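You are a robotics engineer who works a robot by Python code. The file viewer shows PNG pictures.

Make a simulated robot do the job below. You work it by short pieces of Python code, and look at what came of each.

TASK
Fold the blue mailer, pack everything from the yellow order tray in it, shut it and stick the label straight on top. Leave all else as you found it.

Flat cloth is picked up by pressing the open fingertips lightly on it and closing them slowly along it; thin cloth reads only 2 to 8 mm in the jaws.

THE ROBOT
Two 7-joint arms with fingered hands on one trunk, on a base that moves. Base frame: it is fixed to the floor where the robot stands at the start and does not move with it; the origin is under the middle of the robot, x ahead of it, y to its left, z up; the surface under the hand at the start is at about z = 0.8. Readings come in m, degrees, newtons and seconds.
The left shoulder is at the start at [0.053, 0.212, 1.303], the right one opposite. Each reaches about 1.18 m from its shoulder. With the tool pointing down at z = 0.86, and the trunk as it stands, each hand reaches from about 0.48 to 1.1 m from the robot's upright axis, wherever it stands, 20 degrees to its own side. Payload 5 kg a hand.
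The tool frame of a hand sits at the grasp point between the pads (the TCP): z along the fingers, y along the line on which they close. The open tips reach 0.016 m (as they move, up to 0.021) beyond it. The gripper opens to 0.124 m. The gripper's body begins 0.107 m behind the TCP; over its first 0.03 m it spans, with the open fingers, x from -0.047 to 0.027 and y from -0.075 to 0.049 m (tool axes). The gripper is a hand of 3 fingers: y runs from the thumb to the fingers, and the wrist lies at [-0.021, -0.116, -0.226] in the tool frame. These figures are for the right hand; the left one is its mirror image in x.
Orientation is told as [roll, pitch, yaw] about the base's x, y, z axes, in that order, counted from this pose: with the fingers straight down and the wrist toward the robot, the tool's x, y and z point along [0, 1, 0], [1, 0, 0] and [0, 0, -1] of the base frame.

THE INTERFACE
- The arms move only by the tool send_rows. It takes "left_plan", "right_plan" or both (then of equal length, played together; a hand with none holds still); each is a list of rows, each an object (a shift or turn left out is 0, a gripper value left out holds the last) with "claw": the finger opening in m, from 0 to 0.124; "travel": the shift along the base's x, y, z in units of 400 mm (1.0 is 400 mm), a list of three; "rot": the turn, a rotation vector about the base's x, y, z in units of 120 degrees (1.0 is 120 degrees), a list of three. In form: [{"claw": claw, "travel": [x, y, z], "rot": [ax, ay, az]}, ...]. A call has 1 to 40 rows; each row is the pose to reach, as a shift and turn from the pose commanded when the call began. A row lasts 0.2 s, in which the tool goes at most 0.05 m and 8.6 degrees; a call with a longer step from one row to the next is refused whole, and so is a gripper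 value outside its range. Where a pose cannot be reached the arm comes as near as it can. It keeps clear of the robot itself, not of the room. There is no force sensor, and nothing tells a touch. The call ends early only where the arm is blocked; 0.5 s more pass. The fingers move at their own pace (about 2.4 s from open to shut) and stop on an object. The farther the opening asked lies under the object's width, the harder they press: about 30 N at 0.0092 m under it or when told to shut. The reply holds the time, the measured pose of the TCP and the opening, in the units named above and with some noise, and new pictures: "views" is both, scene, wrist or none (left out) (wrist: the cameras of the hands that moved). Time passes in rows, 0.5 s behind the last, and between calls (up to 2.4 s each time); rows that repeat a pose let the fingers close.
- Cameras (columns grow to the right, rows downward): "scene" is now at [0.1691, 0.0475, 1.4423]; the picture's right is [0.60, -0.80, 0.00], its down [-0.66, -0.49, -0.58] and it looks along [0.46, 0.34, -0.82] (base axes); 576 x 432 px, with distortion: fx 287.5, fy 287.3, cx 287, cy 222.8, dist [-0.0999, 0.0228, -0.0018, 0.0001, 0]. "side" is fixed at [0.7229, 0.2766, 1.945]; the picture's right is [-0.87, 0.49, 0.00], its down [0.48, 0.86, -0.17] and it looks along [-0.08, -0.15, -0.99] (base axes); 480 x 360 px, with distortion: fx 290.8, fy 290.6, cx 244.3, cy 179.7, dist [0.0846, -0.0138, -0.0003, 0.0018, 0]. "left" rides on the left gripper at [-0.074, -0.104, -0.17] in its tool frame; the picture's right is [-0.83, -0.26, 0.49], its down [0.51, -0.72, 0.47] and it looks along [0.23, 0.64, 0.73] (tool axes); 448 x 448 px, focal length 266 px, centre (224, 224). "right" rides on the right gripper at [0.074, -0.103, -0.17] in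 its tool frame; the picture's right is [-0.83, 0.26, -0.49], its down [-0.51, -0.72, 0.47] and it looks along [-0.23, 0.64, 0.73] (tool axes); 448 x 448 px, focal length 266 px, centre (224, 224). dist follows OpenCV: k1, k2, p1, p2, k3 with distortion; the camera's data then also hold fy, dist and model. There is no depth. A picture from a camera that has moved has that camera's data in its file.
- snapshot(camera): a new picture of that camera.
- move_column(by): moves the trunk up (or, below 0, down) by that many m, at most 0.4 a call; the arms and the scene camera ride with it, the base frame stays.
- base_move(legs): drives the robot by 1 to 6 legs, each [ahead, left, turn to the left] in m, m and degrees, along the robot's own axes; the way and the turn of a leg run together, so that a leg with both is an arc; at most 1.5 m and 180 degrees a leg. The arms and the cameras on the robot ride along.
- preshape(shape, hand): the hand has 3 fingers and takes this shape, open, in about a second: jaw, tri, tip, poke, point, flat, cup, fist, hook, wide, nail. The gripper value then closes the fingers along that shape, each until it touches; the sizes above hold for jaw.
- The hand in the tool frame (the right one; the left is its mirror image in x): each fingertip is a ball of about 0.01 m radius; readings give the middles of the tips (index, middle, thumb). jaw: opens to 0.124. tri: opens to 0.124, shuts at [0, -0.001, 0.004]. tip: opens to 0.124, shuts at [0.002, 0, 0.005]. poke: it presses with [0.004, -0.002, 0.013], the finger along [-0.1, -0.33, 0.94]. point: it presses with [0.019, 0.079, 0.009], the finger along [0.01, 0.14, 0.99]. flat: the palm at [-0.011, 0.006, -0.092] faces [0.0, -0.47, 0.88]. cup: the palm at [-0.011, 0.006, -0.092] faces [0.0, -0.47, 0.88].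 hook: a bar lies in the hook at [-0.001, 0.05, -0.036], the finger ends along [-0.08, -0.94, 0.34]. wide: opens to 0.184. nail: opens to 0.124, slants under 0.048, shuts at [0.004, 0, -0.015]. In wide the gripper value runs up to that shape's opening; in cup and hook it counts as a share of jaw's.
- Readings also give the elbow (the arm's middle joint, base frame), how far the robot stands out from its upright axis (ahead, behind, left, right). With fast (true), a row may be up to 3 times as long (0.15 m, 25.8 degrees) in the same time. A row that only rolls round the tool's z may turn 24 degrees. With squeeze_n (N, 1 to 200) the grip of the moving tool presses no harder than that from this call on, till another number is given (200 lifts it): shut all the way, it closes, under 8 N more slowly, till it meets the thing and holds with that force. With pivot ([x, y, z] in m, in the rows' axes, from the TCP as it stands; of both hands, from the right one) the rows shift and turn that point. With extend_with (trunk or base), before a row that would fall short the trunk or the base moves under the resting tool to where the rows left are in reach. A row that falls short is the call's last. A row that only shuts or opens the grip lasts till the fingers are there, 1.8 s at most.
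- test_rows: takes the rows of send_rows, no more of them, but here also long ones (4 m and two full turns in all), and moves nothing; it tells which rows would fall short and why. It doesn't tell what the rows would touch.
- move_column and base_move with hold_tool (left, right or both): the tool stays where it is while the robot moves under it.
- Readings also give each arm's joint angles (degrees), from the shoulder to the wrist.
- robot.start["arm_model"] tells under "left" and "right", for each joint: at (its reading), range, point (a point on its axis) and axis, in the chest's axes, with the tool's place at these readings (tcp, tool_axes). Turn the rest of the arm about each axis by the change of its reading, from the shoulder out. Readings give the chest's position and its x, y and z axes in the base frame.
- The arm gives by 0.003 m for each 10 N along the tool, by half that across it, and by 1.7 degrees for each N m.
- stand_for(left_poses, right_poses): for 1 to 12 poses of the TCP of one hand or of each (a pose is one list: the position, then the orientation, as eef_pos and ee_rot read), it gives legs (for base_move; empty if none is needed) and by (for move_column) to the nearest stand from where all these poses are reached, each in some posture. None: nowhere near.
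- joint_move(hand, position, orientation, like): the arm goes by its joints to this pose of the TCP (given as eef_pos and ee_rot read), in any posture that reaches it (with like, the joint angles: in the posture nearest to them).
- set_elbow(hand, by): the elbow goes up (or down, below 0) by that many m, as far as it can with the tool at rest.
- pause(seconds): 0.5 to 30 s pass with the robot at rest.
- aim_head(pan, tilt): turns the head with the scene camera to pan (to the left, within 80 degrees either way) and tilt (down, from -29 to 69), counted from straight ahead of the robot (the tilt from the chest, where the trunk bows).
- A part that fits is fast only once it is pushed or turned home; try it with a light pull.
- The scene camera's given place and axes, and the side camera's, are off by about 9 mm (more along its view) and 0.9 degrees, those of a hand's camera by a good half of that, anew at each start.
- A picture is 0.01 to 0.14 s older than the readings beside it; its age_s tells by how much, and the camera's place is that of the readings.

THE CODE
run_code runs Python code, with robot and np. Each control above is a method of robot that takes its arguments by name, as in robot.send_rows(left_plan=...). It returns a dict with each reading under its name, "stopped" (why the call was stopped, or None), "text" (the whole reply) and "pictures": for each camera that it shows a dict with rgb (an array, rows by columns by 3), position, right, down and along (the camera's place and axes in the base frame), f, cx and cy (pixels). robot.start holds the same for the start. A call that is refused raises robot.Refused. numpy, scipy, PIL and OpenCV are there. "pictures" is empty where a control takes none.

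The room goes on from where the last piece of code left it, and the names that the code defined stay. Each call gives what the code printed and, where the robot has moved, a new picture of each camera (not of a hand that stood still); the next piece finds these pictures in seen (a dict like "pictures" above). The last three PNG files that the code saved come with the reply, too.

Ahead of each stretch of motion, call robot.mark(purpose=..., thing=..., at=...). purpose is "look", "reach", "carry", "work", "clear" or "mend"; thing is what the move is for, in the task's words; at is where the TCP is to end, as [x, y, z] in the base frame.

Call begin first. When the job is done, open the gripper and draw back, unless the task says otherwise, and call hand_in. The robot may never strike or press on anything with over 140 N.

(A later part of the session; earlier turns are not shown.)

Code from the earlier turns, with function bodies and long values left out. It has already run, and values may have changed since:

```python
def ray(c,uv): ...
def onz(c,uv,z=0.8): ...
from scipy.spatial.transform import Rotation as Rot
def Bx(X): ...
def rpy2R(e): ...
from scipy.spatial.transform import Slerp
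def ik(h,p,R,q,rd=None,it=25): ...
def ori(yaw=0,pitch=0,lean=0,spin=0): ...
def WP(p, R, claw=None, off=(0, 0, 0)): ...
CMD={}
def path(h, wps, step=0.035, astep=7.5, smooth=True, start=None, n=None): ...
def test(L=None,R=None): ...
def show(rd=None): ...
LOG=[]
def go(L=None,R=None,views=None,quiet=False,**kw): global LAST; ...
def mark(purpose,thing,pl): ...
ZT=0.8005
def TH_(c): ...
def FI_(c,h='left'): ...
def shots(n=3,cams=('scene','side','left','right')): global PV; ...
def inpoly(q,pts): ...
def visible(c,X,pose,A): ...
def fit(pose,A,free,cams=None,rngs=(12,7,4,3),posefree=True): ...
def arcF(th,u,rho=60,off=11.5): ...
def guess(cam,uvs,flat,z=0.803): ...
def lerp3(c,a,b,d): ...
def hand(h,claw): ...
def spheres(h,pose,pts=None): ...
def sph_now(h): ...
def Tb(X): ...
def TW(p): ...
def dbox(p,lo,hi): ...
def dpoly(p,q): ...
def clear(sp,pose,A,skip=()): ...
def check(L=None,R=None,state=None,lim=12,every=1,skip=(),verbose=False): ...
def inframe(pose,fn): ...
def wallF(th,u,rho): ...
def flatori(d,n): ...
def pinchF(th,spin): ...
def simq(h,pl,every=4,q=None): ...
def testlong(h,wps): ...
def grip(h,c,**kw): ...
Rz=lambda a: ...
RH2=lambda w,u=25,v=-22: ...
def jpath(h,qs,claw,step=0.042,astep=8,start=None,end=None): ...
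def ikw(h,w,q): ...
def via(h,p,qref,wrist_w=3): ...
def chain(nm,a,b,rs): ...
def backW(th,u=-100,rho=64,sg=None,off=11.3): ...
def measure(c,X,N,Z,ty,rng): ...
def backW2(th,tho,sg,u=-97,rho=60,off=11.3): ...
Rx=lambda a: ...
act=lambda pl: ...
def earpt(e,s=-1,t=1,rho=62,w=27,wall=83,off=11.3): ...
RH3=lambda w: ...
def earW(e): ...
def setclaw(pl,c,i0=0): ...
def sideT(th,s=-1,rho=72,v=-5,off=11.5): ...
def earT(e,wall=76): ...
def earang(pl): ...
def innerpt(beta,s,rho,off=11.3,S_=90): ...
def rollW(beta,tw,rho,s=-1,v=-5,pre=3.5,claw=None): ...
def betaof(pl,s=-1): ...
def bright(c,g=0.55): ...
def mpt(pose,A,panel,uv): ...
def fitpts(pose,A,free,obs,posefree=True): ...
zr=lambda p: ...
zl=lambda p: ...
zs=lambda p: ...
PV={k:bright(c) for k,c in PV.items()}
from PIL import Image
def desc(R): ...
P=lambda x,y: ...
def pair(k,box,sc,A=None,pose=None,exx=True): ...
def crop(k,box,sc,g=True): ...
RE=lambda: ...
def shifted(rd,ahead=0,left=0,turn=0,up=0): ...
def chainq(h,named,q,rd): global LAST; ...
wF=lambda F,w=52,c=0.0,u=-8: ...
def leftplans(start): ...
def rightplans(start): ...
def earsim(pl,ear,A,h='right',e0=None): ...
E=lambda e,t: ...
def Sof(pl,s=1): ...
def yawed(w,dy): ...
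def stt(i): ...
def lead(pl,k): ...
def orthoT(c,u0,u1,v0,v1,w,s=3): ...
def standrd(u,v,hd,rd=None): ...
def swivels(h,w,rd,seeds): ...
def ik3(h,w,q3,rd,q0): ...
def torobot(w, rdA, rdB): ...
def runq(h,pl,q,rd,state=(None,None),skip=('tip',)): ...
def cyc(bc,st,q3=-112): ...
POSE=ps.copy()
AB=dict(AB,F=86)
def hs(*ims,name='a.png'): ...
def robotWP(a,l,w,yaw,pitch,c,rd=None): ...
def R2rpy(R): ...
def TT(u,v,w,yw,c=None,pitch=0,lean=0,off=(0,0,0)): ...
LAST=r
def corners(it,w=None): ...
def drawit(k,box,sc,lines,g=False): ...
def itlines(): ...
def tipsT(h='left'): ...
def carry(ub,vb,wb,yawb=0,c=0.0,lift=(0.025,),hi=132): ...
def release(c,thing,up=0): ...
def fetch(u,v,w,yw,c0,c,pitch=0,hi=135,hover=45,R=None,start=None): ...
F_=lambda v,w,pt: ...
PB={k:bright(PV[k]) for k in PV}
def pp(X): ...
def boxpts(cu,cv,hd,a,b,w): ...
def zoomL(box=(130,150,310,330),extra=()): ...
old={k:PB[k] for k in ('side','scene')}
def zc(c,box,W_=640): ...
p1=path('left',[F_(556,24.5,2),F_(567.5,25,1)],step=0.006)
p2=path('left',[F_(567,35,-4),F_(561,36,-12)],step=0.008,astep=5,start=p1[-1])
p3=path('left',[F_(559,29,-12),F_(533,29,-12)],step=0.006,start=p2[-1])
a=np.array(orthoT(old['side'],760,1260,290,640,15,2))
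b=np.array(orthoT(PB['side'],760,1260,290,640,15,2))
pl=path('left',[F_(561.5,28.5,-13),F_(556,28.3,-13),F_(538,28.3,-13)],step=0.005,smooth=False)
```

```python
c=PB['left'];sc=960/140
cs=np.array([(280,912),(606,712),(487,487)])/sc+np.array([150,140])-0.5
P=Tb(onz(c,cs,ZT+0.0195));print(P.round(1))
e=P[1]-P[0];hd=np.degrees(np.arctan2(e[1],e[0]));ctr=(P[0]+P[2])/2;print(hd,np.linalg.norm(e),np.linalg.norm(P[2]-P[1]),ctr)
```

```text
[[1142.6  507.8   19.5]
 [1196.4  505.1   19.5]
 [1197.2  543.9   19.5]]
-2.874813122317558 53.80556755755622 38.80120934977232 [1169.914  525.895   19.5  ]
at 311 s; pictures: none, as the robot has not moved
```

```python
cg=0.048
w1=TT(1168.5,490,50,-4,0.085,pitch=-10);w2=TT(1168.5,520,41,-3,cg,pitch=1);w3=TT(1168.5,524.5,37,-3,cg,pitch=3);w4=TT(1168.5,524.5,20,-3,cg,pitch=3)
print(Tb(CMD['left'][0]))
pl=path('left',[w1+(0.01,),w2+(0.01,),w3+(0.005,),w4+(0.009,)],astep=5)
pl=lead(pl,1)
for p,R,c_ in pl: print(Tb(p).round(1),round(c_,3),Tb(p+R@np.array(FI_(c_))/1000).round(1),Tb(p+R@np.array(TH_(c_))/1000).round(1))
check(L=pl)
```

```text
[1169.469  480.518   46.474]
[1168.8  486.2   49.4] 0.081 [1168.8  535.1   34.9] [1165.1  435.7   56.8]
[1168.4  492.8   49.8] 0.072 [1167.9  537.6   38. ] [1165.2  446.7   54.5]
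[1168.3  501.1   48.2] 0.062 [1167.3  541.7   39.1] [1165.6  459.4   50.2]
[1168.4  509.7   45.6] 0.053 [1167.   546.1   38.7] [1166.2  472.7   45.2]
[1168.5  517.1   42.5] 0.048 [1166.8  551.2   37.4] [1166.6  482.7   40.3]
[1168.5  522.1   39.8] 0.048 [1166.8  556.3   36. ] [1166.7  487.7   36.3]
[1168.5  524.5   36.5] 0.048 [1166.8  558.8   33.5] [1166.7  490.2   32.2]
[1168.5  524.5   29.9] 0.048 [1166.8  558.8   26.9] [1166.7  490.2   25.6]
[1168.5  524.5   20. ] 0.048 [1166.8  558.8   17. ] [1166.7  490.2   15.7]
at 311 s; pictures: none, as the robot has not moved
```

```python
uG=1171.3
w1=TT(1170,490,50,-4,0.085,pitch=-10);w2=TT(uG,520,42,-3,cg,pitch=1);w3=TT(uG,524.5,38,-3,cg,pitch=3);w4=TT(uG,524.5,20.5,-3,cg,pitch=3)
pl=lead(path('left',[w1+(0.01,),w2+(0.01,),w3+(0.005,),w4+(0.009,)],astep=5),1)
mark('reach','green box',pl)
go(L=pl);print(tipsT())
grip('left',0.0,squeeze_n=12);print(tipsT())
shots(3,('left',));PB['left']=bright(PV['left']);zoomL((120,180,340,400)).save('a.png')
```

```text
t 313.4 stopped None chest [ 453. -695.  509.]
l tcp [835.016 136.642  21.9  ] err [ 0.315 -0.167  1.4  ] 0.5deg grip 0.0473 tips [[844.1, 169.6, 18.0], [821.2, 169.6, 19.3], [834.0, 101.7, 15.9]] el [ 422. -143.  399.] q [ 100.   11. -106.   57.   46.  -62.   90.]
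r tcp [ 934.677 -691.496  131.5  ] err [ 0.67 -1.02  1.  ] 0.1deg grip 0.0427 tips [[926.1, -665.0, 148.1], [951.1, -665.5, 148.6], [934.9, -713.2, 108.2]] el [  571. -1153.   225.] q [-35.   8.  54. 132. 121. -57. -79.]
[[1180.8, 557.2, 18.0], [1158.0, 557.4, 19.3], [1170.4, 489.4, 15.9]]
t 314.1 stopped None chest [ 453. -695.  509.]
l tcp [836.257 138.408  21.7  ] err [1.556 1.599 1.2  ] 0.5deg grip 0.0339 tips [[845.7, 166.7, 19.0], [822.4, 166.7, 17.7], [834.5, 108.6, 15.4]] el [ 426. -142.  400.] q [ 100.   11. -106.   57.   46.  -62.   90.]
r tcp [ 934.658 -691.273  131.4  ] err [ 0.651 -0.797  0.9  ] 0.2deg grip 0.0427 tips [[926.2, -664.8, 148.1], [951.2, -665.4, 148.6], [934.8, -712.9, 108.1]] el [  571. -1153.   225.] q [-35.   8.  54. 132. 121. -57. -79.]
[[1182.5, 554.4, 19.0], [1159.1, 554.5, 17.7], [1171.0, 496.3, 15.4]]
at 314 s; pictures: scene, left, side, a.png
```

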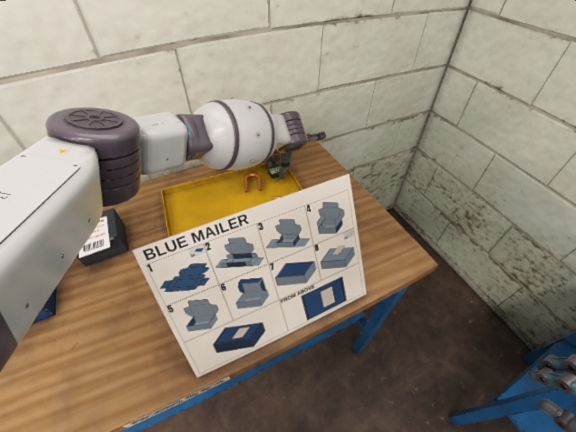

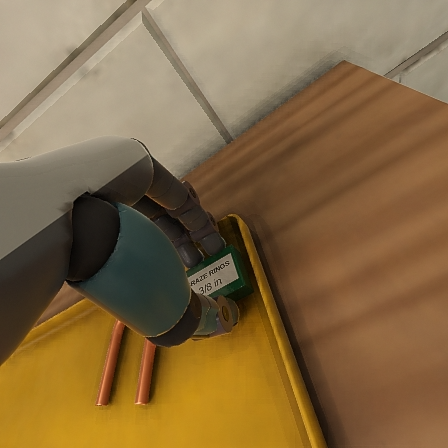

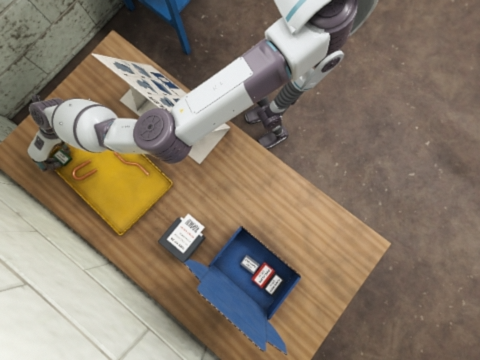

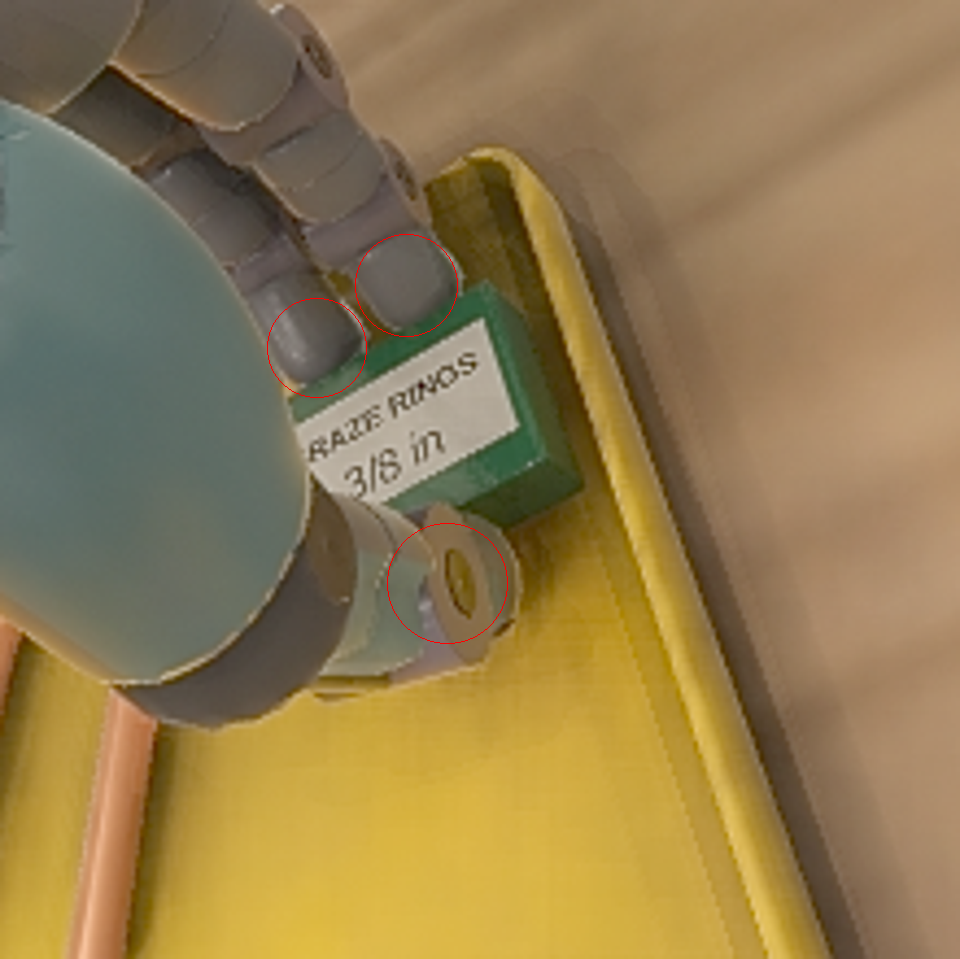

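```python
pl=carry(85,-2,21,ori(yaw=0,pitch=3),lift=(0.015,))
print(len(pl));test(L=pl);check(L=pl,state=(POSE,AB),verbose=6)
```

```text
28
every row is in reach
left fingertips at the last pose, as now bent (base frame): [[0.825, 0.338, 0.818], [0.816, 0.359, 0.817], [0.768, 0.324, 0.816]]
0  l q[ 101   12 -106   58   47  -63   89] el[755 251 406]
6  l q[ 107   28 -106   82   46  -69   94] el[621 283 459]
12  l q[ 111   58 -110  112   40  -69   94] el[379 229 490]
18  l q[ 113   87 -113  125   36  -61   82] el[201  66 490]
24  l q[ 111  101 -119  116   33  -41   72] el[150 -40 485]
27  l q[ 110   98 -124  114   26  -38   79] el[157 -19 482]
at 314 s; pictures: scene, side
```

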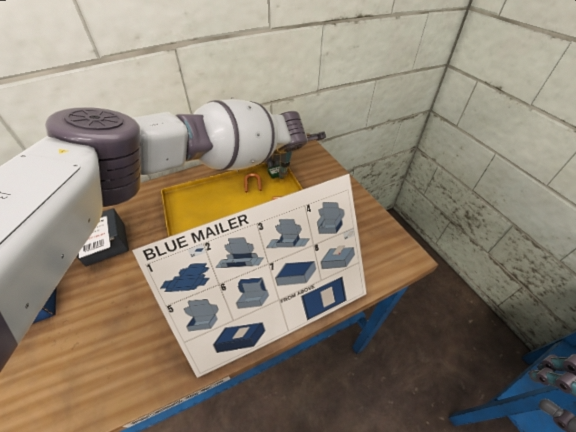

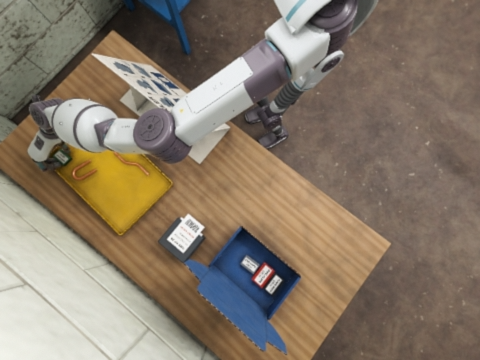

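```python
pl=carry(88,-2,20.5,ori(yaw=0,pitch=3),lift=(0.015,))
check(L=pl,state=(POSE,AB))
mark('carry','green box',pl)
go(L=pl)
shots(4,('left','side','scene'))
for k in('left','side','scene'):PB[k]=bright(PV[k])
zoomL((80,140,380,440)).save('a.png')
orthoT(PB['side'],760,1260,290,640,9,2).save('b.png')
```

```text
t 320.0 stopped None chest [ 454. -693.  506.]
l tcp [89.528 -2.798 19.2  ] err [ 1.528 -0.798 -1.3  ] 0.2deg grip 0.0358 tips [[97.8, 24.3, 15.9], [74.4, 24.1, 16.5], [89.2, -30.9, 14.8]] el [-175. -411.  481.] q [ 107.   98. -122.  114.   26.  -38.   80.]
r tcp [ 934.249 -690.68   130.8  ] err [ 0.242 -0.204  0.3  ] 0.1deg grip 0.0427 tips [[925.7, -664.2, 147.5], [950.7, -664.8, 148.0], [934.4, -712.3, 107.5]] el [  571. -1153.   225.] q [-35.   8.  54. 132. 121. -57. -79.]
at 320 s; pictures: scene, left, side, a.png, b.png
```

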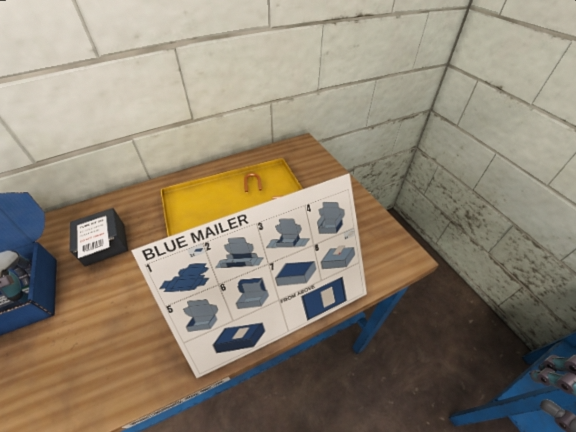

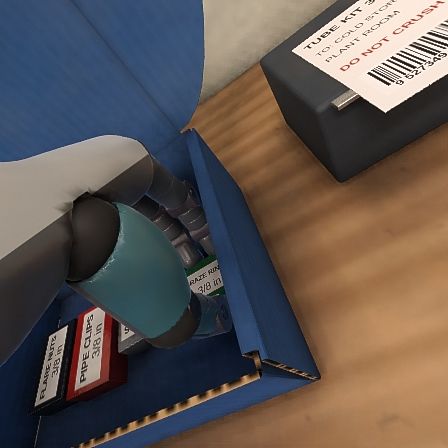

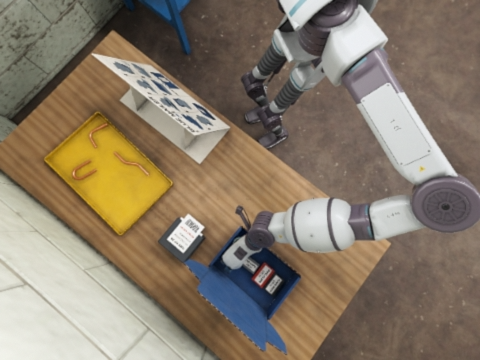

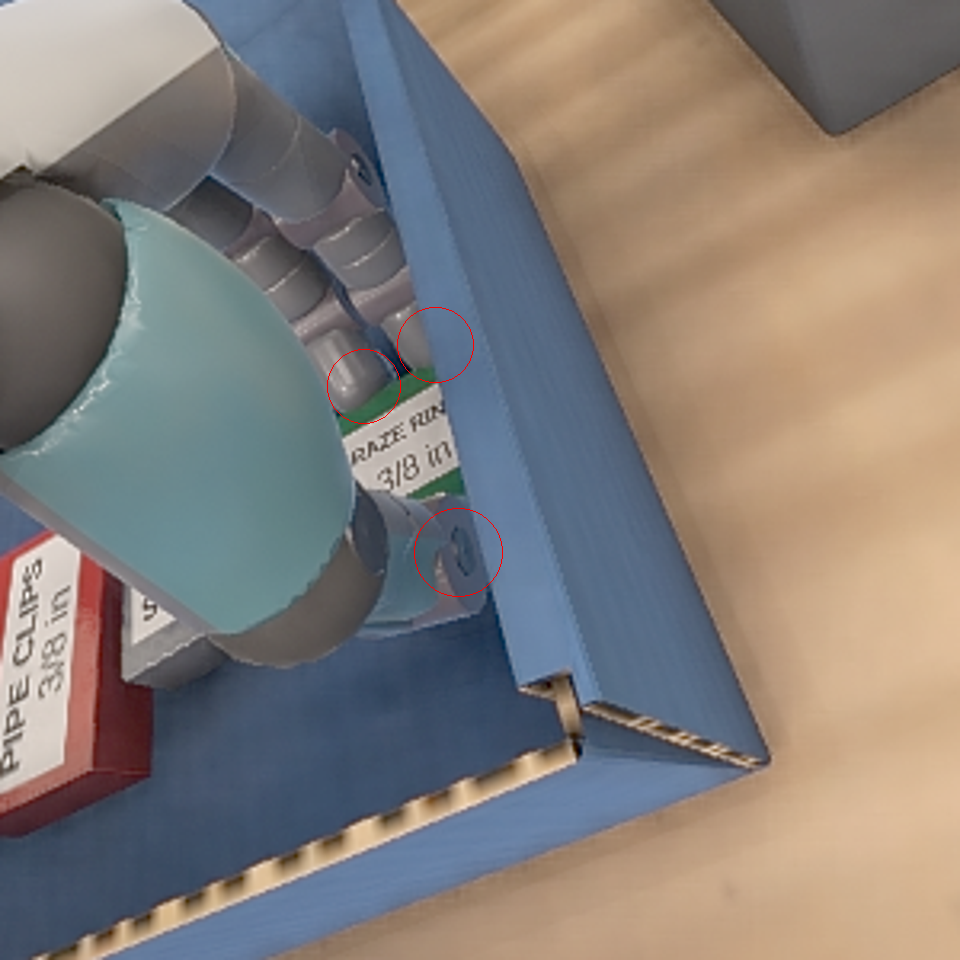

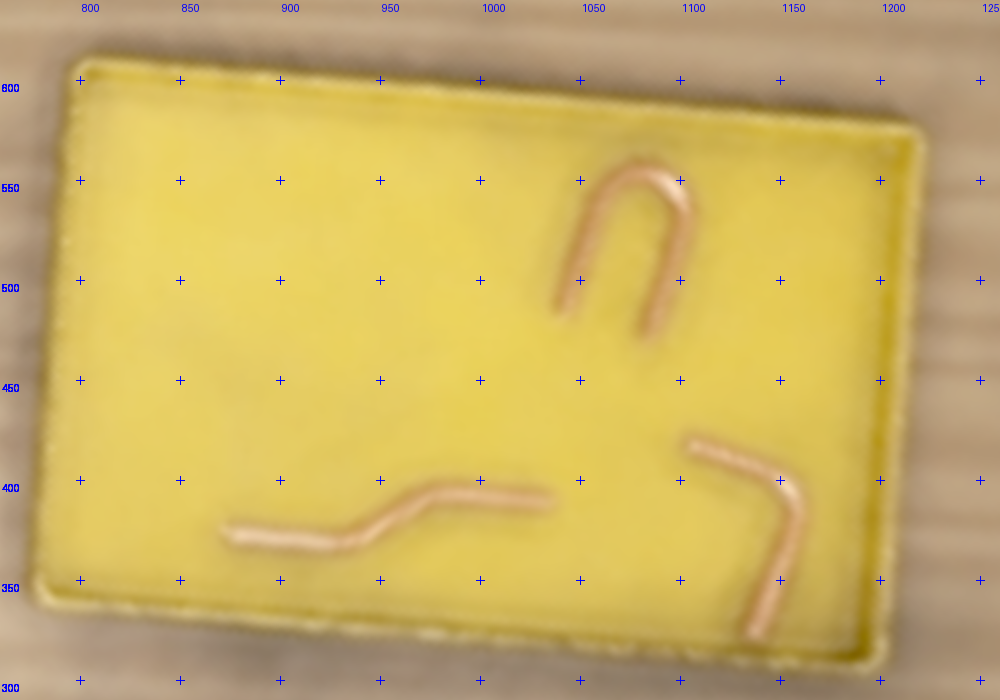

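```python
PLAB3=PV['left']
def simchain(plans,lim=10):
    q=np.array(LAST['left_joint angles'])
    for name,pl in plans:
        worst={};emax=0;qs=[]
        for p_ in pl:
            q,e,pts=ik('left',p_[0],p_[1],q);emax=max(emax,e);qs.append(q)
            cl=clear(spheres('left',(p_[0],p_[1],max(p_[2],0.04)),pts),POSE,AB)
            for k,v in cl.items():
                if k in('table','base'): continue
                if v[0]<worst.get(k,(999,))[0]: worst[k]=v
        print(name,len(pl),'err %.4f'%emax,'q',q.round().astype(int),'el',Tb(pts[3]).round(),{k:(round(v[0]),v[1]) for k,v in worst.items() if v[0]<lim+25})
save=CMD['left']
try:
    plans=[]
    for nm,(u,v,yw),(ub,vb,wb,yb) in [('U',(1096,508,-107),(78,2,18,-90)),('L',(1145,404,-22),(-58,20,26,0)),('S',(956,382,28),(0,0,38,25))]:
        pl=fetch(u,v,4,yw,0.046,0.02);plans.append((nm+' fetch',pl));CMD['left']=pl[-1]
        pl=carry(ub,vb,wb,yb);plans.append((nm+' carry',pl));CMD['left']=pl[-1]
finally: CMD['left']=save
simchain(plans)
```

```text
U fetch 26 err 0.0003 q [ 95  18 -93  40 123 -57 -75] el [699. 258. 363.] {'F': (24, 'thmcp'), 'B': (29, 'mdpip'), 'lid': (29, 'mdpip'), 'eFR': (26, 'thip'), 'eBR': (18, 'ixdip'), 'SR': (22, 'ixdip'), 'iR': (16, 'ixdip'), 'dR': (34, 'mdpip')}
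U carry 26 err 0.0002 q [  95   89 -106   85  138  -52  -95] el [193.  54. 477.] {'lid': (24, 'wrist'), 'tuck': (25, 'wrist'), 'eFR': (-13, 'ixpip'), 'eBR': (-13, 'mdpip'), 'SR': (-12, 'mdpip'), 'iR': (-11, 'ixpip')}
L fetch 26 err 0.0003 q [ 93  23 -96  82  37 -64  80] el [658. 261. 353.] {'card': (33, 'fore0.5'), 'lid': (26, 'wrist'), 'tuck': (26, 'wrist'), 'eFR': (-9, 'ixmid'), 'eBR': (-12, 'mdpip'), 'SR': (-13, 'ixpip'), 'iR': (-11, 'mdmid')}
L carry 30 err 0.0003 q [  93  103 -108  100   52  -24   52] el [148. -46. 510.] {'B': (5, 'ixpip'), 'lid': (7, 'ixpip'), 'eBR': (34, 'ixtip'), 'SR': (33, 'ixtip'), 'iR': (33, 'ixtip'), 'dR': (18, 'ixpip')}
S fetch 24 err 0.0002 q [ 91  34 -96  98  39 -96 124] el [565. 261. 349.] {'card': (16, 'fore0.5'), 'B': (5, 'ixpip'), 'lid': (5, 'ixpip'), 'dR': (17, 'ixpip')}
S carry 22 err 0.0003 q [  92  100 -105  111   34  -50   93] el [154. -26. 507.] {'card': (21, 'fore0.4'), 'F': (34, 'thmcp'), 'B': (27, 'ixpip'), 'lid': (28, 'ixpip'), 'eBR': (34, 'ixtip'), 'SR': (33, 'ixtip'), 'iR': (33, 'ixtip'), 'dR': (28, 'ixpip')}
at 320 s; pictures: none, as the robot has not moved
```

```python
rl=release(0.046,'green box');p=Bx(CMD['left'][0]);R0=CMD['left'][1]
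up=path('left',[WP(p+(-2,0,30),R0,0.046)+(0.02,),WP((p[0],-4,104),R0,0.046),WP((135,-14,132),ori(yaw=-5),0.046),(TW((560,372,138)),TT(0,0,0,-18)[1],0.046)],step=0.045,start=rl[-1])
check(L=rl+up,state=(POSE,AB))
save=CMD['left'];check(L=[(up[-1][0],up[-1][1],0.124)],state=(POSE,AB),lim=25)
robot.mark(purpose='clear',thing='green box',at=[float(v) for v in up[-1][0]])
go(L=rl+up,squeeze_n=5)
robot.mark(purpose='reach',thing='U-shaped copper tube',at=[float(v) for v in TW((1096,508,4))])
LAST=robot.preshape(shape='nail',hand='left');LOG.append(LAST);CMD['left']=(CMD['left'][0],CMD['left'][1],0.124);show()
print(LAST['text'])
```

```text
t 322.7 stopped None chest [ 454. -693.  504.]
l tcp [224.5   -18.195 139.1  ] err [0.246 0.876 1.1  ] 22.2deg grip 0.0467 tips [[230.6, 14.5, 135.4], [206.7, 14.7, 136.1], [226.3, -51.7, 134.5]] el [-163. -386.  490.] q [ 108.   95. -106.  125.   48.  -48.   55.]
r tcp [ 934.62  -690.289  130.5  ] err [0.612 0.187 0.   ] 21.9deg grip 0.0427 tips [[915.2, -668.6, 144.8], [938.5, -662.3, 151.4], [946.5, -709.1, 107.8]] el [  572. -1153.   224.] q [-35.   8.  54. 132. 121. -56. -79.]
t 323.6 stopped None chest [ 454. -694.  505.]
l tcp [224.87  -17.804 138.7  ] err [0.616 1.266 0.7  ] 22.2deg grip 0.1155 tips [[219.2, 50.6, 138.5], [212.5, -25.8, 192.3], [230.5, -88.2, 132.9]] el [-165. -388.  490.] q [ 108.   96. -106.  125.   48.  -48.   55.]
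r tcp [ 934.138 -690.958  130.8  ] err [ 0.131 -0.483  0.3  ] 21.9deg grip 0.0427 tips [[914.7, -669.3, 145.1], [938.0, -662.9, 151.7], [946.0, -709.8, 108.0]] el [  572. -1153.   224.] q [-35.   8.  54. 132. 121. -57. -79.]
t: 323.6
left_eef_pos: [0.833, 0.1988, 0.9392]
left_ee_rot: [0.0, -0.1, 4.3]
left_gripper_width: 0.1155
left_shape: nail
left_fingertips: [[0.0005, 0.0685, 0.0039], [0.0129, -0.0041, -0.0539], [-0.0003, -0.0708, 0.002]]
left_joint angles: [107.9, 95.5, -105.5, 124.8, 48.4, -48.3, 54.7]
left_elbow: [0.3451, 0.4238, 1.2906]
right_eef_pos: [0.4698, -0.7091, 0.9313]
right_ee_rot: [0.1, -42.1, 20.9]
right_gripper_width: 0.0427
right_shape: jaw
right_fingertips: [[0.0089, 0.0307, 0.0054], [-0.0161, 0.0309, 0.0049], [-0.0005, -0.0317, 0.0027]]
right_joint angles: [-35.4, 8.1, 54.1, 132.4, 121.3, -56.6, -79.2]
right_elbow: [-0.093, -0.5435, 1.0246]
trunk travel left (down, up): [-0.489, 0.074]
robot x, y, heading: [0.2558, -0.259, -4.5]
stands out: [0.624, 0.415, 0.771, 0.614]
chest position: [0.2896, -0.2637, 1.3059]
chest axes: [[0.929, -0.0693, -0.3636], [0.0744, 0.9972, 0.0], [0.3626, -0.0271, 0.9315]]
head pan, tilt: [0.0, 50.1]
at 324 s; pictures: scene, left, side
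```

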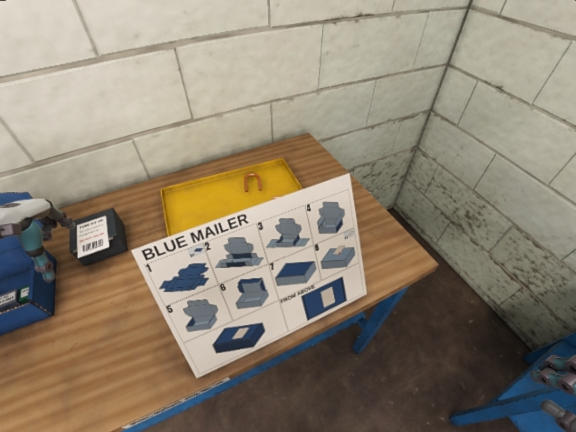

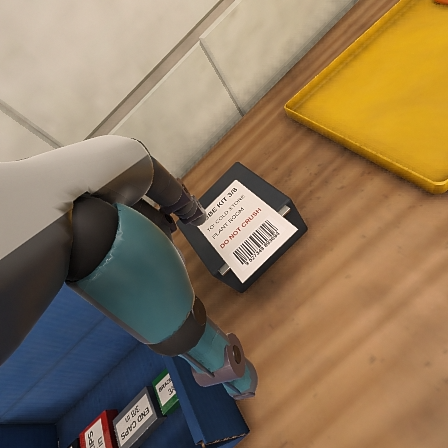

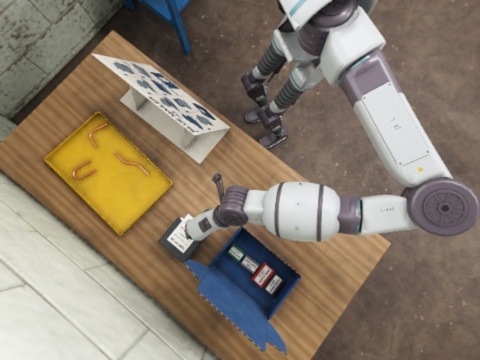

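```python
import types,dis
def gl(co):
    s={i.argval for i in dis.get_instructions(co) if i.opname=='LOAD_GLOBAL'}
    for k in co.co_consts:
        if isinstance(k,types.CodeType): s|=gl(k)
    return s
G=globals();used={}
for n_,f_ in list(G.items()):
    if isinstance(f_,types.FunctionType) and f_.__globals__ is G:
        for g_ in gl(f_.__code__):
            if g_ in G and not callable(G[g_]) and not isinstance(G[g_],types.ModuleType): used.setdefault(g_,[]).append(n_)
print(used)
```

```text
{'robot': ['snap', 'read', 'test', 'go', 'mark', 'testlong', 'release', 'fn'], 'DD': ['overlay', 'visible', 'fit', 'arcF', 'clear', 'backW', 'backW2', 'earpt', 'sideT', 'innerpt', 'rollW', 'mpt', 'wF', 'earsim', 'Sof'], 'CN': ['unpack'], 'DN': ['unpack'], 'HN': ['unpack'], 'NS': ['samples'], 'TH': ['surf'], 'VIEWS': ['resid', 'resid2'], 'x0': ['resid', 'resid2'], 'sig': ['resid', 'resid2'], 'CAL': ['cal'], 'ZT': ['setframe'], 'EV': ['setframe'], 'EZ': ['setframe', 'Tb', 'TW'], 'EU': ['setframe'], 'RB': ['W', 'Bx', 'ori', 'oriyz', 'RH2', 'Rx', 'desc'], 'O': ['W', 'Bx'], 'R0': ['rpy2R', 'R2rpy'], 'LAST': ['ex', 'fk', 'sync', 'sim', 'show', 'sph_now', 'check', 'simq', 'chainq', 'standrd', 'robotWP', 'tipsT', 'zoomL', 'simchain'], 'AM': ['fk', 'ik', 'via', 'swivels', 'ik3', 'runq'], 'RD': ['ori'], 'CMD': ['sync', 'path', 'torows', 'show', 'go', 'check', 'testlong', 'grip', 'jpath', 'backW2', 'earW', 'carry', 'release', 'fetch'], 'LOG': ['go'], 'NV': ['resid2'], 'ANCH': ['resid2'], 'nx': ['resid2'], 'PV': ['shots', 'view', 'fit', 'guess', 'fitpts', 'crop', 'drawit'], 'SHAPE': ['hand'], 'SHP': ['hand'], 'TO': ['Tb', 'TW'], 'TU': ['Tb', 'TW'], 'TV': ['Tb', 'TW'], 'LM': ['clear'], 'POSE': ['inframe', 'pair', 'leftplans', 'earsim', 'stt', 'simchain'], 'FT': ['backW', 'backW2', 'earW'],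 'tb9': ['earT', 'earang'], 'AL': ['pair'], 'PB': ['pair', 'crop', 'zoomL'], 'SP': ['wF', 'leftplans'], 'PN': ['leftplans'], 'R_': ['E'], 'n0': ['stt'], 'BB': ['stt'], 'SS': ['stt'], 'AN': ['stt'], 'THEAD': ['standrd', 'cyc'], 'TS': ['cyc'], 'PT0': ['cyc', 'TT'], 'AB': ['cyc', 'simchain'], 'IT': ['itlines'], 'yG': ['F_'], 'cG': ['F_'], 'c': ['pp']}
at 324 s; pictures: none, as the robot has not moved
```

```python
R0=np.array([[0,1,0],[1,0,0],[0,0,-1]],float).T
show()
PLAB4=seen['left']
def tube_reach(u,v,yw,c=0.02,hover=40,hi=135,pre=(),start=None):
    st=start or CMD['left'];e=Tb(pre[-1][0] if pre else st[0]);Rs=pre[-1][1] if pre else st[1];Rt=TT(u,v,0,yw)[1]
    S_=Slerp([0,1],Rot.from_matrix([Rs,Rt]));f=lambda uu:S_(float(np.clip((uu-e[0])/(u-30-e[0]),0,1))).as_matrix()
    um=min(u-70,(u+680)/2)
    wps=list(pre)+[(TW((680,400,hi)),f(680),c),(TW((um,(2*v+400)/3,hi-22)),f(um),c),(TW((u,v,hover)),Rt,c)]
    return path('left',wps,step=0.045,start=st)
pl=setclaw(tube_reach(1096,508,-107),0.02)
print(len(pl));test(L=pl);simchain([('U',pl)])
```

```text
t 323.6 stopped None chest [ 454. -694.  505.]
l tcp [224.87  -17.804 138.7  ] err [0.616 1.266 0.7  ] 0.3deg grip 0.1155 tips [[244.9, 47.7, 134.9], [211.3, -17.9, 192.6], [204.0, -85.5, 136.6]] el [-165. -388.  490.] q [ 108.   96. -106.  125.   48.  -48.   55.]
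r tcp [ 934.138 -690.958  130.8  ] err [ 0.131 -0.483  0.3  ] 0.1deg grip 0.0427 tips [[925.6, -664.4, 147.4], [950.6, -665.0, 147.9], [934.3, -712.7, 107.5]] el [  572. -1153.   224.] q [-35.   8.  54. 132. 121. -57. -79.]
22
every row is in reach
left fingertips at the last pose, as now bent (base frame): [[1.165, -0.315, 0.837], [1.171, -0.242, 0.897], [1.152, -0.175, 0.838]]
U 22 err 0.0003 q [ 96  20 -90  44 120 -59 -71] el [683. 264. 377.] {}
at 326 s; pictures: scene, side
```

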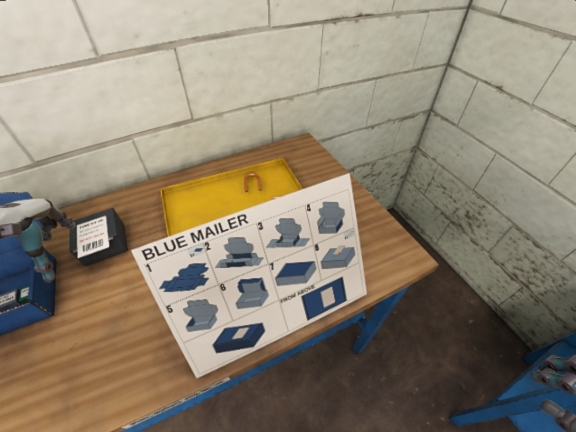

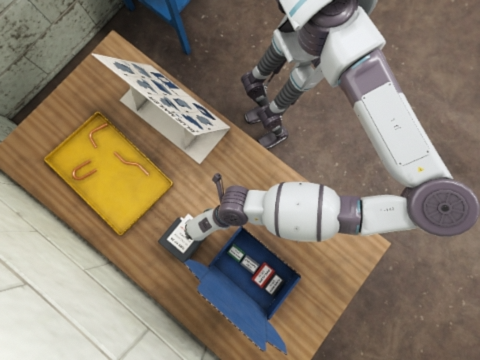

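```python
pl=setclaw(tube_reach(1096,508,-107,hover=32),0.02)
robot.mark(purpose='reach',thing='U-shaped copper tube',at=[float(v) for v in TW((1096,508,4))])
go(L=pl);print(LAST['left_fingertips'],tipsT())
shots(4,('left',));PB['left']=bright(PV['left'])
zoomL((100,150,380,430)).save('a.png')
orthoT(PB['left'],1000,1180,430,610,9,5).save('b.png')
```

```text
t 330.9 stopped None chest [ 451. -695.  509.]
l tcp [759.134 119.59   32.2  ] err [-0.36  -0.302  0.2  ] 0.4deg grip 0.0207 tips [[776.8, 108.9, 46.4], [758.7, 133.2, 88.7], [737.6, 123.3, 47.9]] el [ 357. -132.  374.] q [ 95.  19. -90.  41. 121. -59. -72.]
r tcp [ 933.506 -690.384  131.8  ] err [-0.502  0.092  1.3  ] 0.2deg grip 0.0427 tips [[924.9, -663.9, 148.4], [949.9, -664.4, 148.9], [933.8, -712.1, 108.5]] el [  573. -1152.   224.] q [-35.   8.  54. 132. 121. -57. -79.]
[[-0.0052, 0.0201, -0.0141], [0.0126, -0.0041, -0.0566], [-0.0027, -0.0216, -0.0158]] [[1113.3, 496.9, 46.4], [1095.3, 521.3, 88.7], [1074.2, 511.6, 47.9]]
at 331 s; pictures: scene, left, side, a.png, b.png
```

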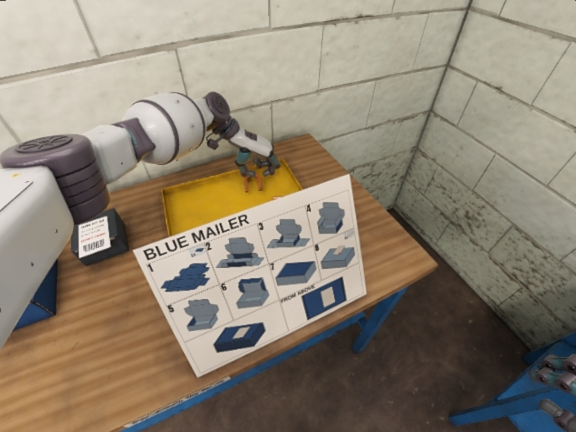

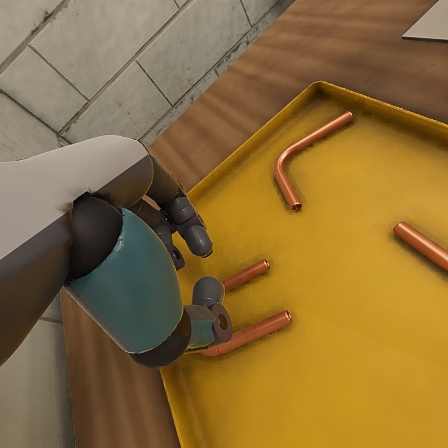

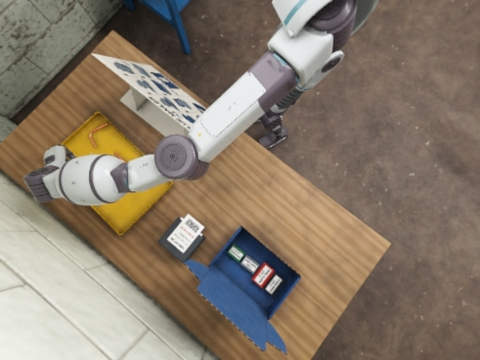

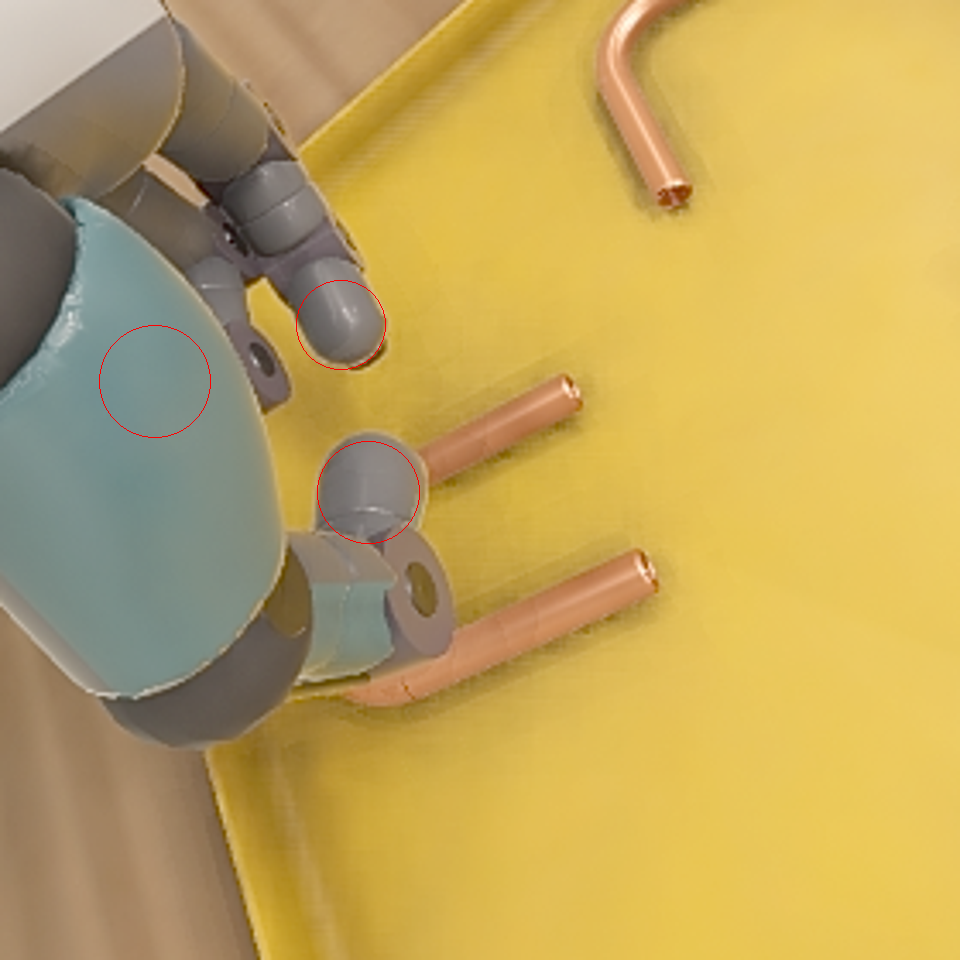

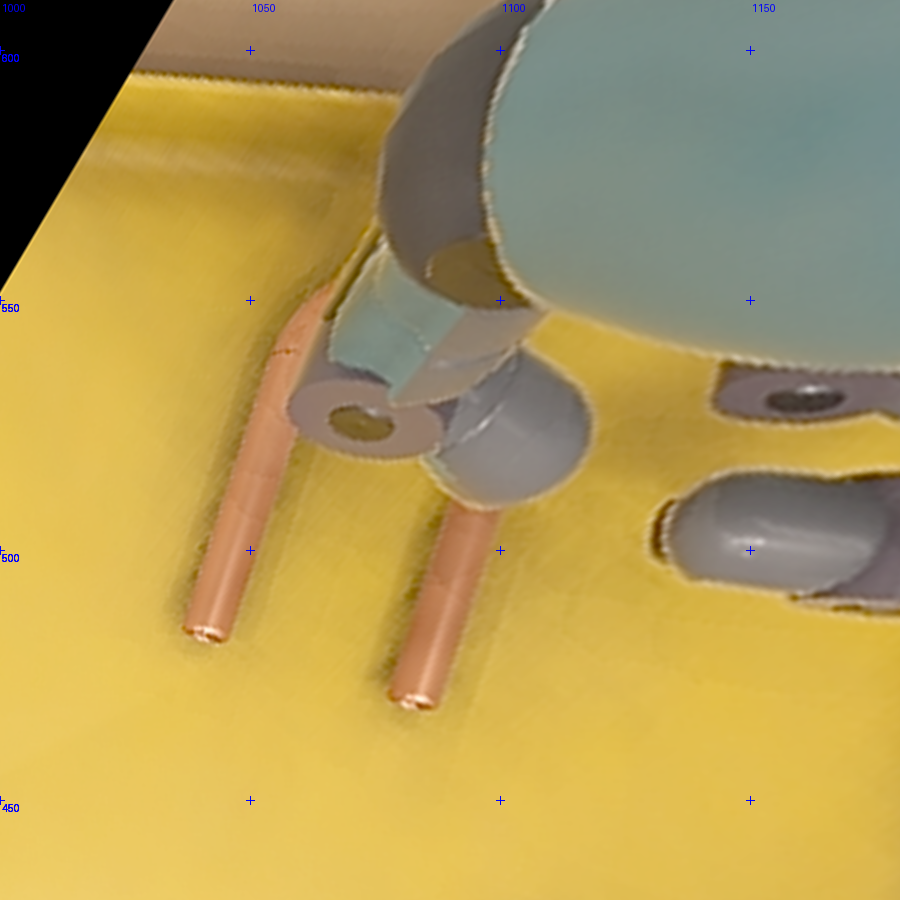

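```python
cam=PB['left'];Rt=rpy2R(LAST['left_ee_rot']);pt=np.array(LAST['left_eef_pos'])
def toolpt(uv,x):
    v=ray(cam,np.array(uv))[0];o=Rt.T@(cam['position']-pt);v=Rt.T@v;t=(x/1000-o[0])/v[0];return ((o+v*t)*1000).round(1)
f_=lambda x,y:(x/960*280+100-0.5,y/960*280+150-0.5)
for x in(-12,-14,-16,-18): print(x,'ip',toolpt(f_(422,590),x),'edges',toolpt(f_(400,530),x),toolpt(f_(445,652),x),toolpt(f_(452,600),x),'mc',toolpt(f_(285,595),x),'dip',toolpt(f_(348,238),x))
PU=PB['left']
orthoT(PB['left'],1060,1220,290,450,9,5).save('a.png')
```

```text
-12 ip [-12.  -47.  -23.3] edges [-12.  -36.5 -25.6] [-12.  -57.1 -20.9] [-12.  -46.6 -12.3] mc [-12.  -55.9 -63.9] dip [-12.   43.9 -12.5]
-14 ip [-14.  -48.7 -27.5] edges [-14.  -38.5 -29.8] [-14.  -58.6 -25.2] [-14.  -48.3 -16.8] mc [-14.  -57.4 -66.9] dip [-14.   39.4 -17. ]
-16 ip [-16.  -50.4 -31.7] edges [-16.  -40.6 -33.9] [-16.  -60.  -29.4] [-16.  -50.1 -21.4] mc [-16.  -58.8 -69.9] dip [-16.   35.  -21.6]
-18 ip [-18.  -52.2 -35.9] edges [-18.  -42.6 -38.1] [-18.  -61.4 -33.7] [-18.  -51.8 -25.9] mc [-18.  -60.3 -72.9] dip [-18.   30.5 -26.1]
at 331 s; pictures: a.png
```

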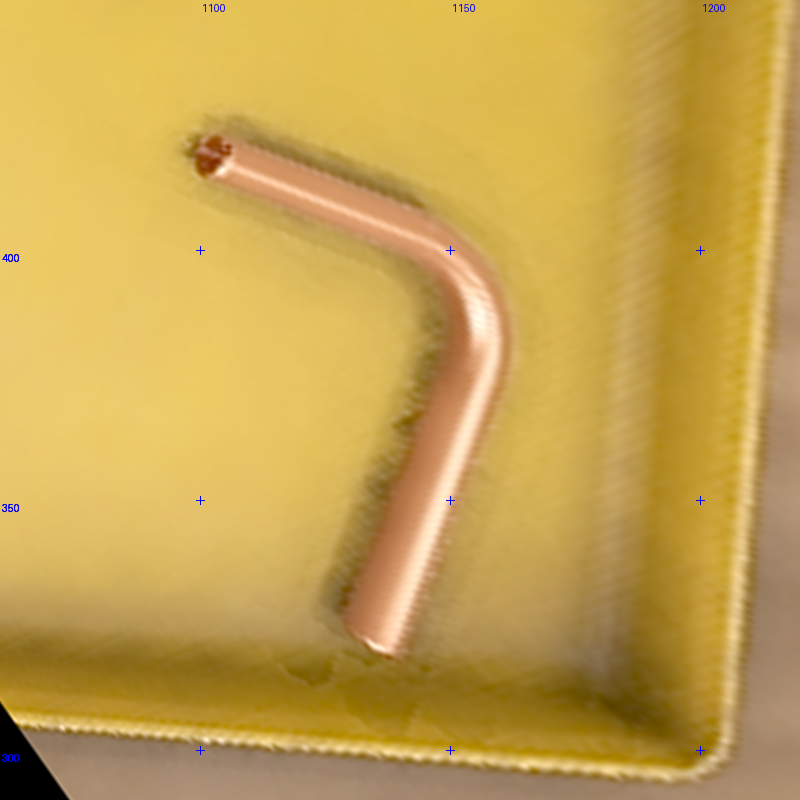

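```python
NO=(-4,-0.7,0)
def NT(u,v,w,yw,c=0.02,pitch=0): return TT(u,v,w,yw,c,pitch=pitch,off=NO)
pl=path('left',[NT(1096,513,14,-107.5)+(0.012,),NT(1096,513,0.5,-107.5)+(0.007,)])
go(L=pl);print(tipsT(),LAST['left_fingertips'])
shots(3,('left',));PB['left']=bright(PV['left']);zoomL((140,190,320,370)).save('a.png')
```

```text
t 332.2 stopped None chest [ 454. -695.  508.]
l tcp [761.14 129.77   0.7 ] err [-0.177  1.263  0.2  ] 0.3deg grip 0.0206 tips [[778.8, 118.9, 14.8], [761.1, 143.3, 57.2], [740.1, 132.8, 17.9]] el [ 389. -146.  355.] q [ 93.  15. -88.  32. 121. -61. -78.]
r tcp [ 934.247 -689.603  130.7  ] err [0.24  0.873 0.2  ] 0.1deg grip 0.0427 tips [[925.7, -663.1, 147.3], [950.7, -663.6, 147.8], [934.4, -711.3, 107.4]] el [  573. -1152.   224.] q [-35.   8.  54. 132. 121. -57. -79.]
[[1115.3, 506.9, 14.8], [1097.8, 531.4, 57.2], [1076.7, 521.0, 17.9]] [[-0.0052, 0.0201, -0.0141], [0.0126, -0.0041, -0.0566], [-0.0034, -0.021, -0.0171]]
at 332 s; pictures: scene, left, side, a.png
```

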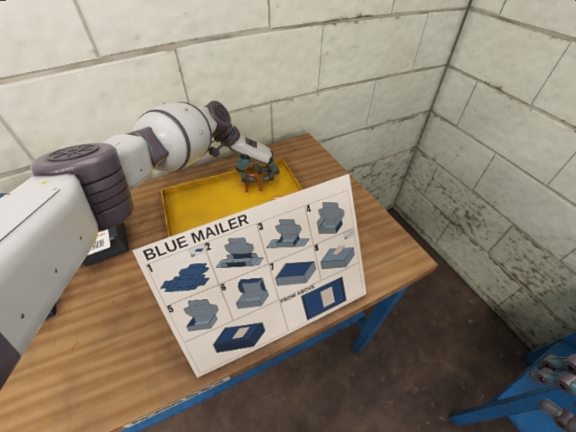

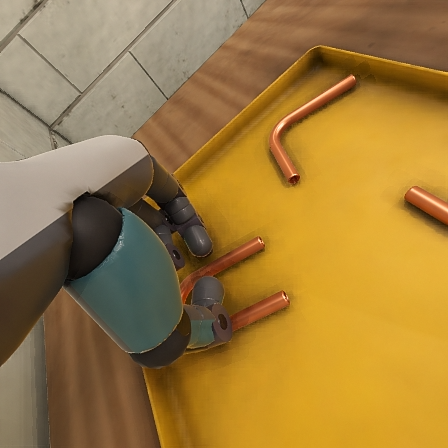

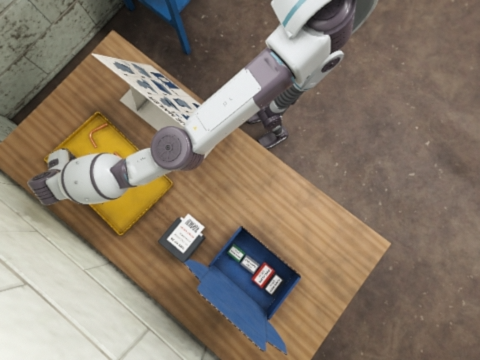

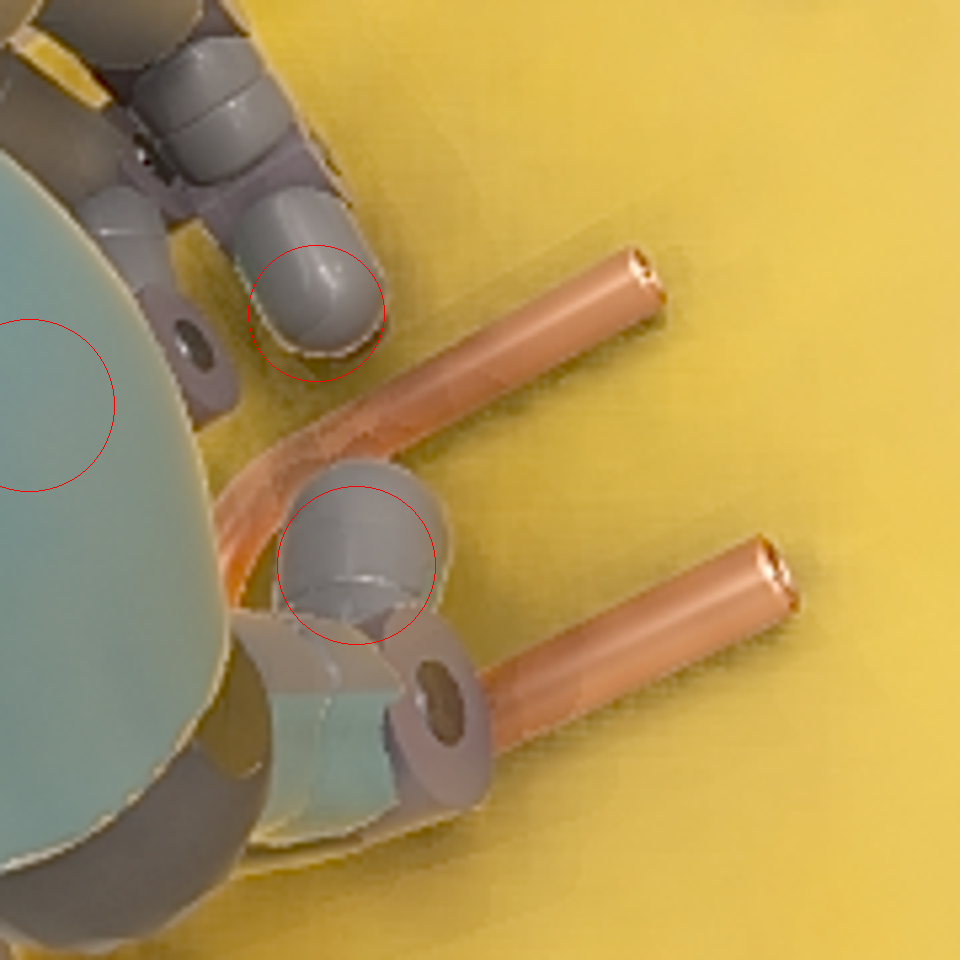

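```python
w_=NT(1096,513,-1,-107.5)
go(L=[w_,(w_[0],w_[1],0.0)],squeeze_n=5);print(tipsT(),LAST['left_fingertips'])
shots(3,('left',));PB['left']=bright(PV['left']);zoomL((140,190,320,370)).save('a.png')
```

```text
t 333.6 stopped None chest [ 453. -695.  508.]
l tcp [761.662 128.378   0.   ] err [ 0.346 -0.129  1.   ] 0.3deg grip 0.0039 tips [[770.5, 119.4, 14.2], [761.7, 141.8, 56.6], [748.6, 128.8, 16.4]] el [ 389. -143.  351.] q [ 93.  15. -88.  32. 121. -61. -78.]
r tcp [ 934.061 -689.529  130.8  ] err [0.054 0.947 0.3  ] 0.1deg grip 0.0427 tips [[925.5, -663.0, 147.4], [950.5, -663.6, 147.9], [934.3, -711.2, 107.5]] el [  571. -1154.   224.] q [-35.   8.  54. 132. 121. -57. -79.]
[[1107.0, 507.5, 14.2], [1098.3, 529.9, 56.6], [1085.1, 517.0, 16.4]] [[-0.006, 0.011, -0.0142], [0.0126, -0.0041, -0.0566], [-0.0035, -0.0127, -0.0163]]
at 334 s; pictures: scene, left, side, a.png
```

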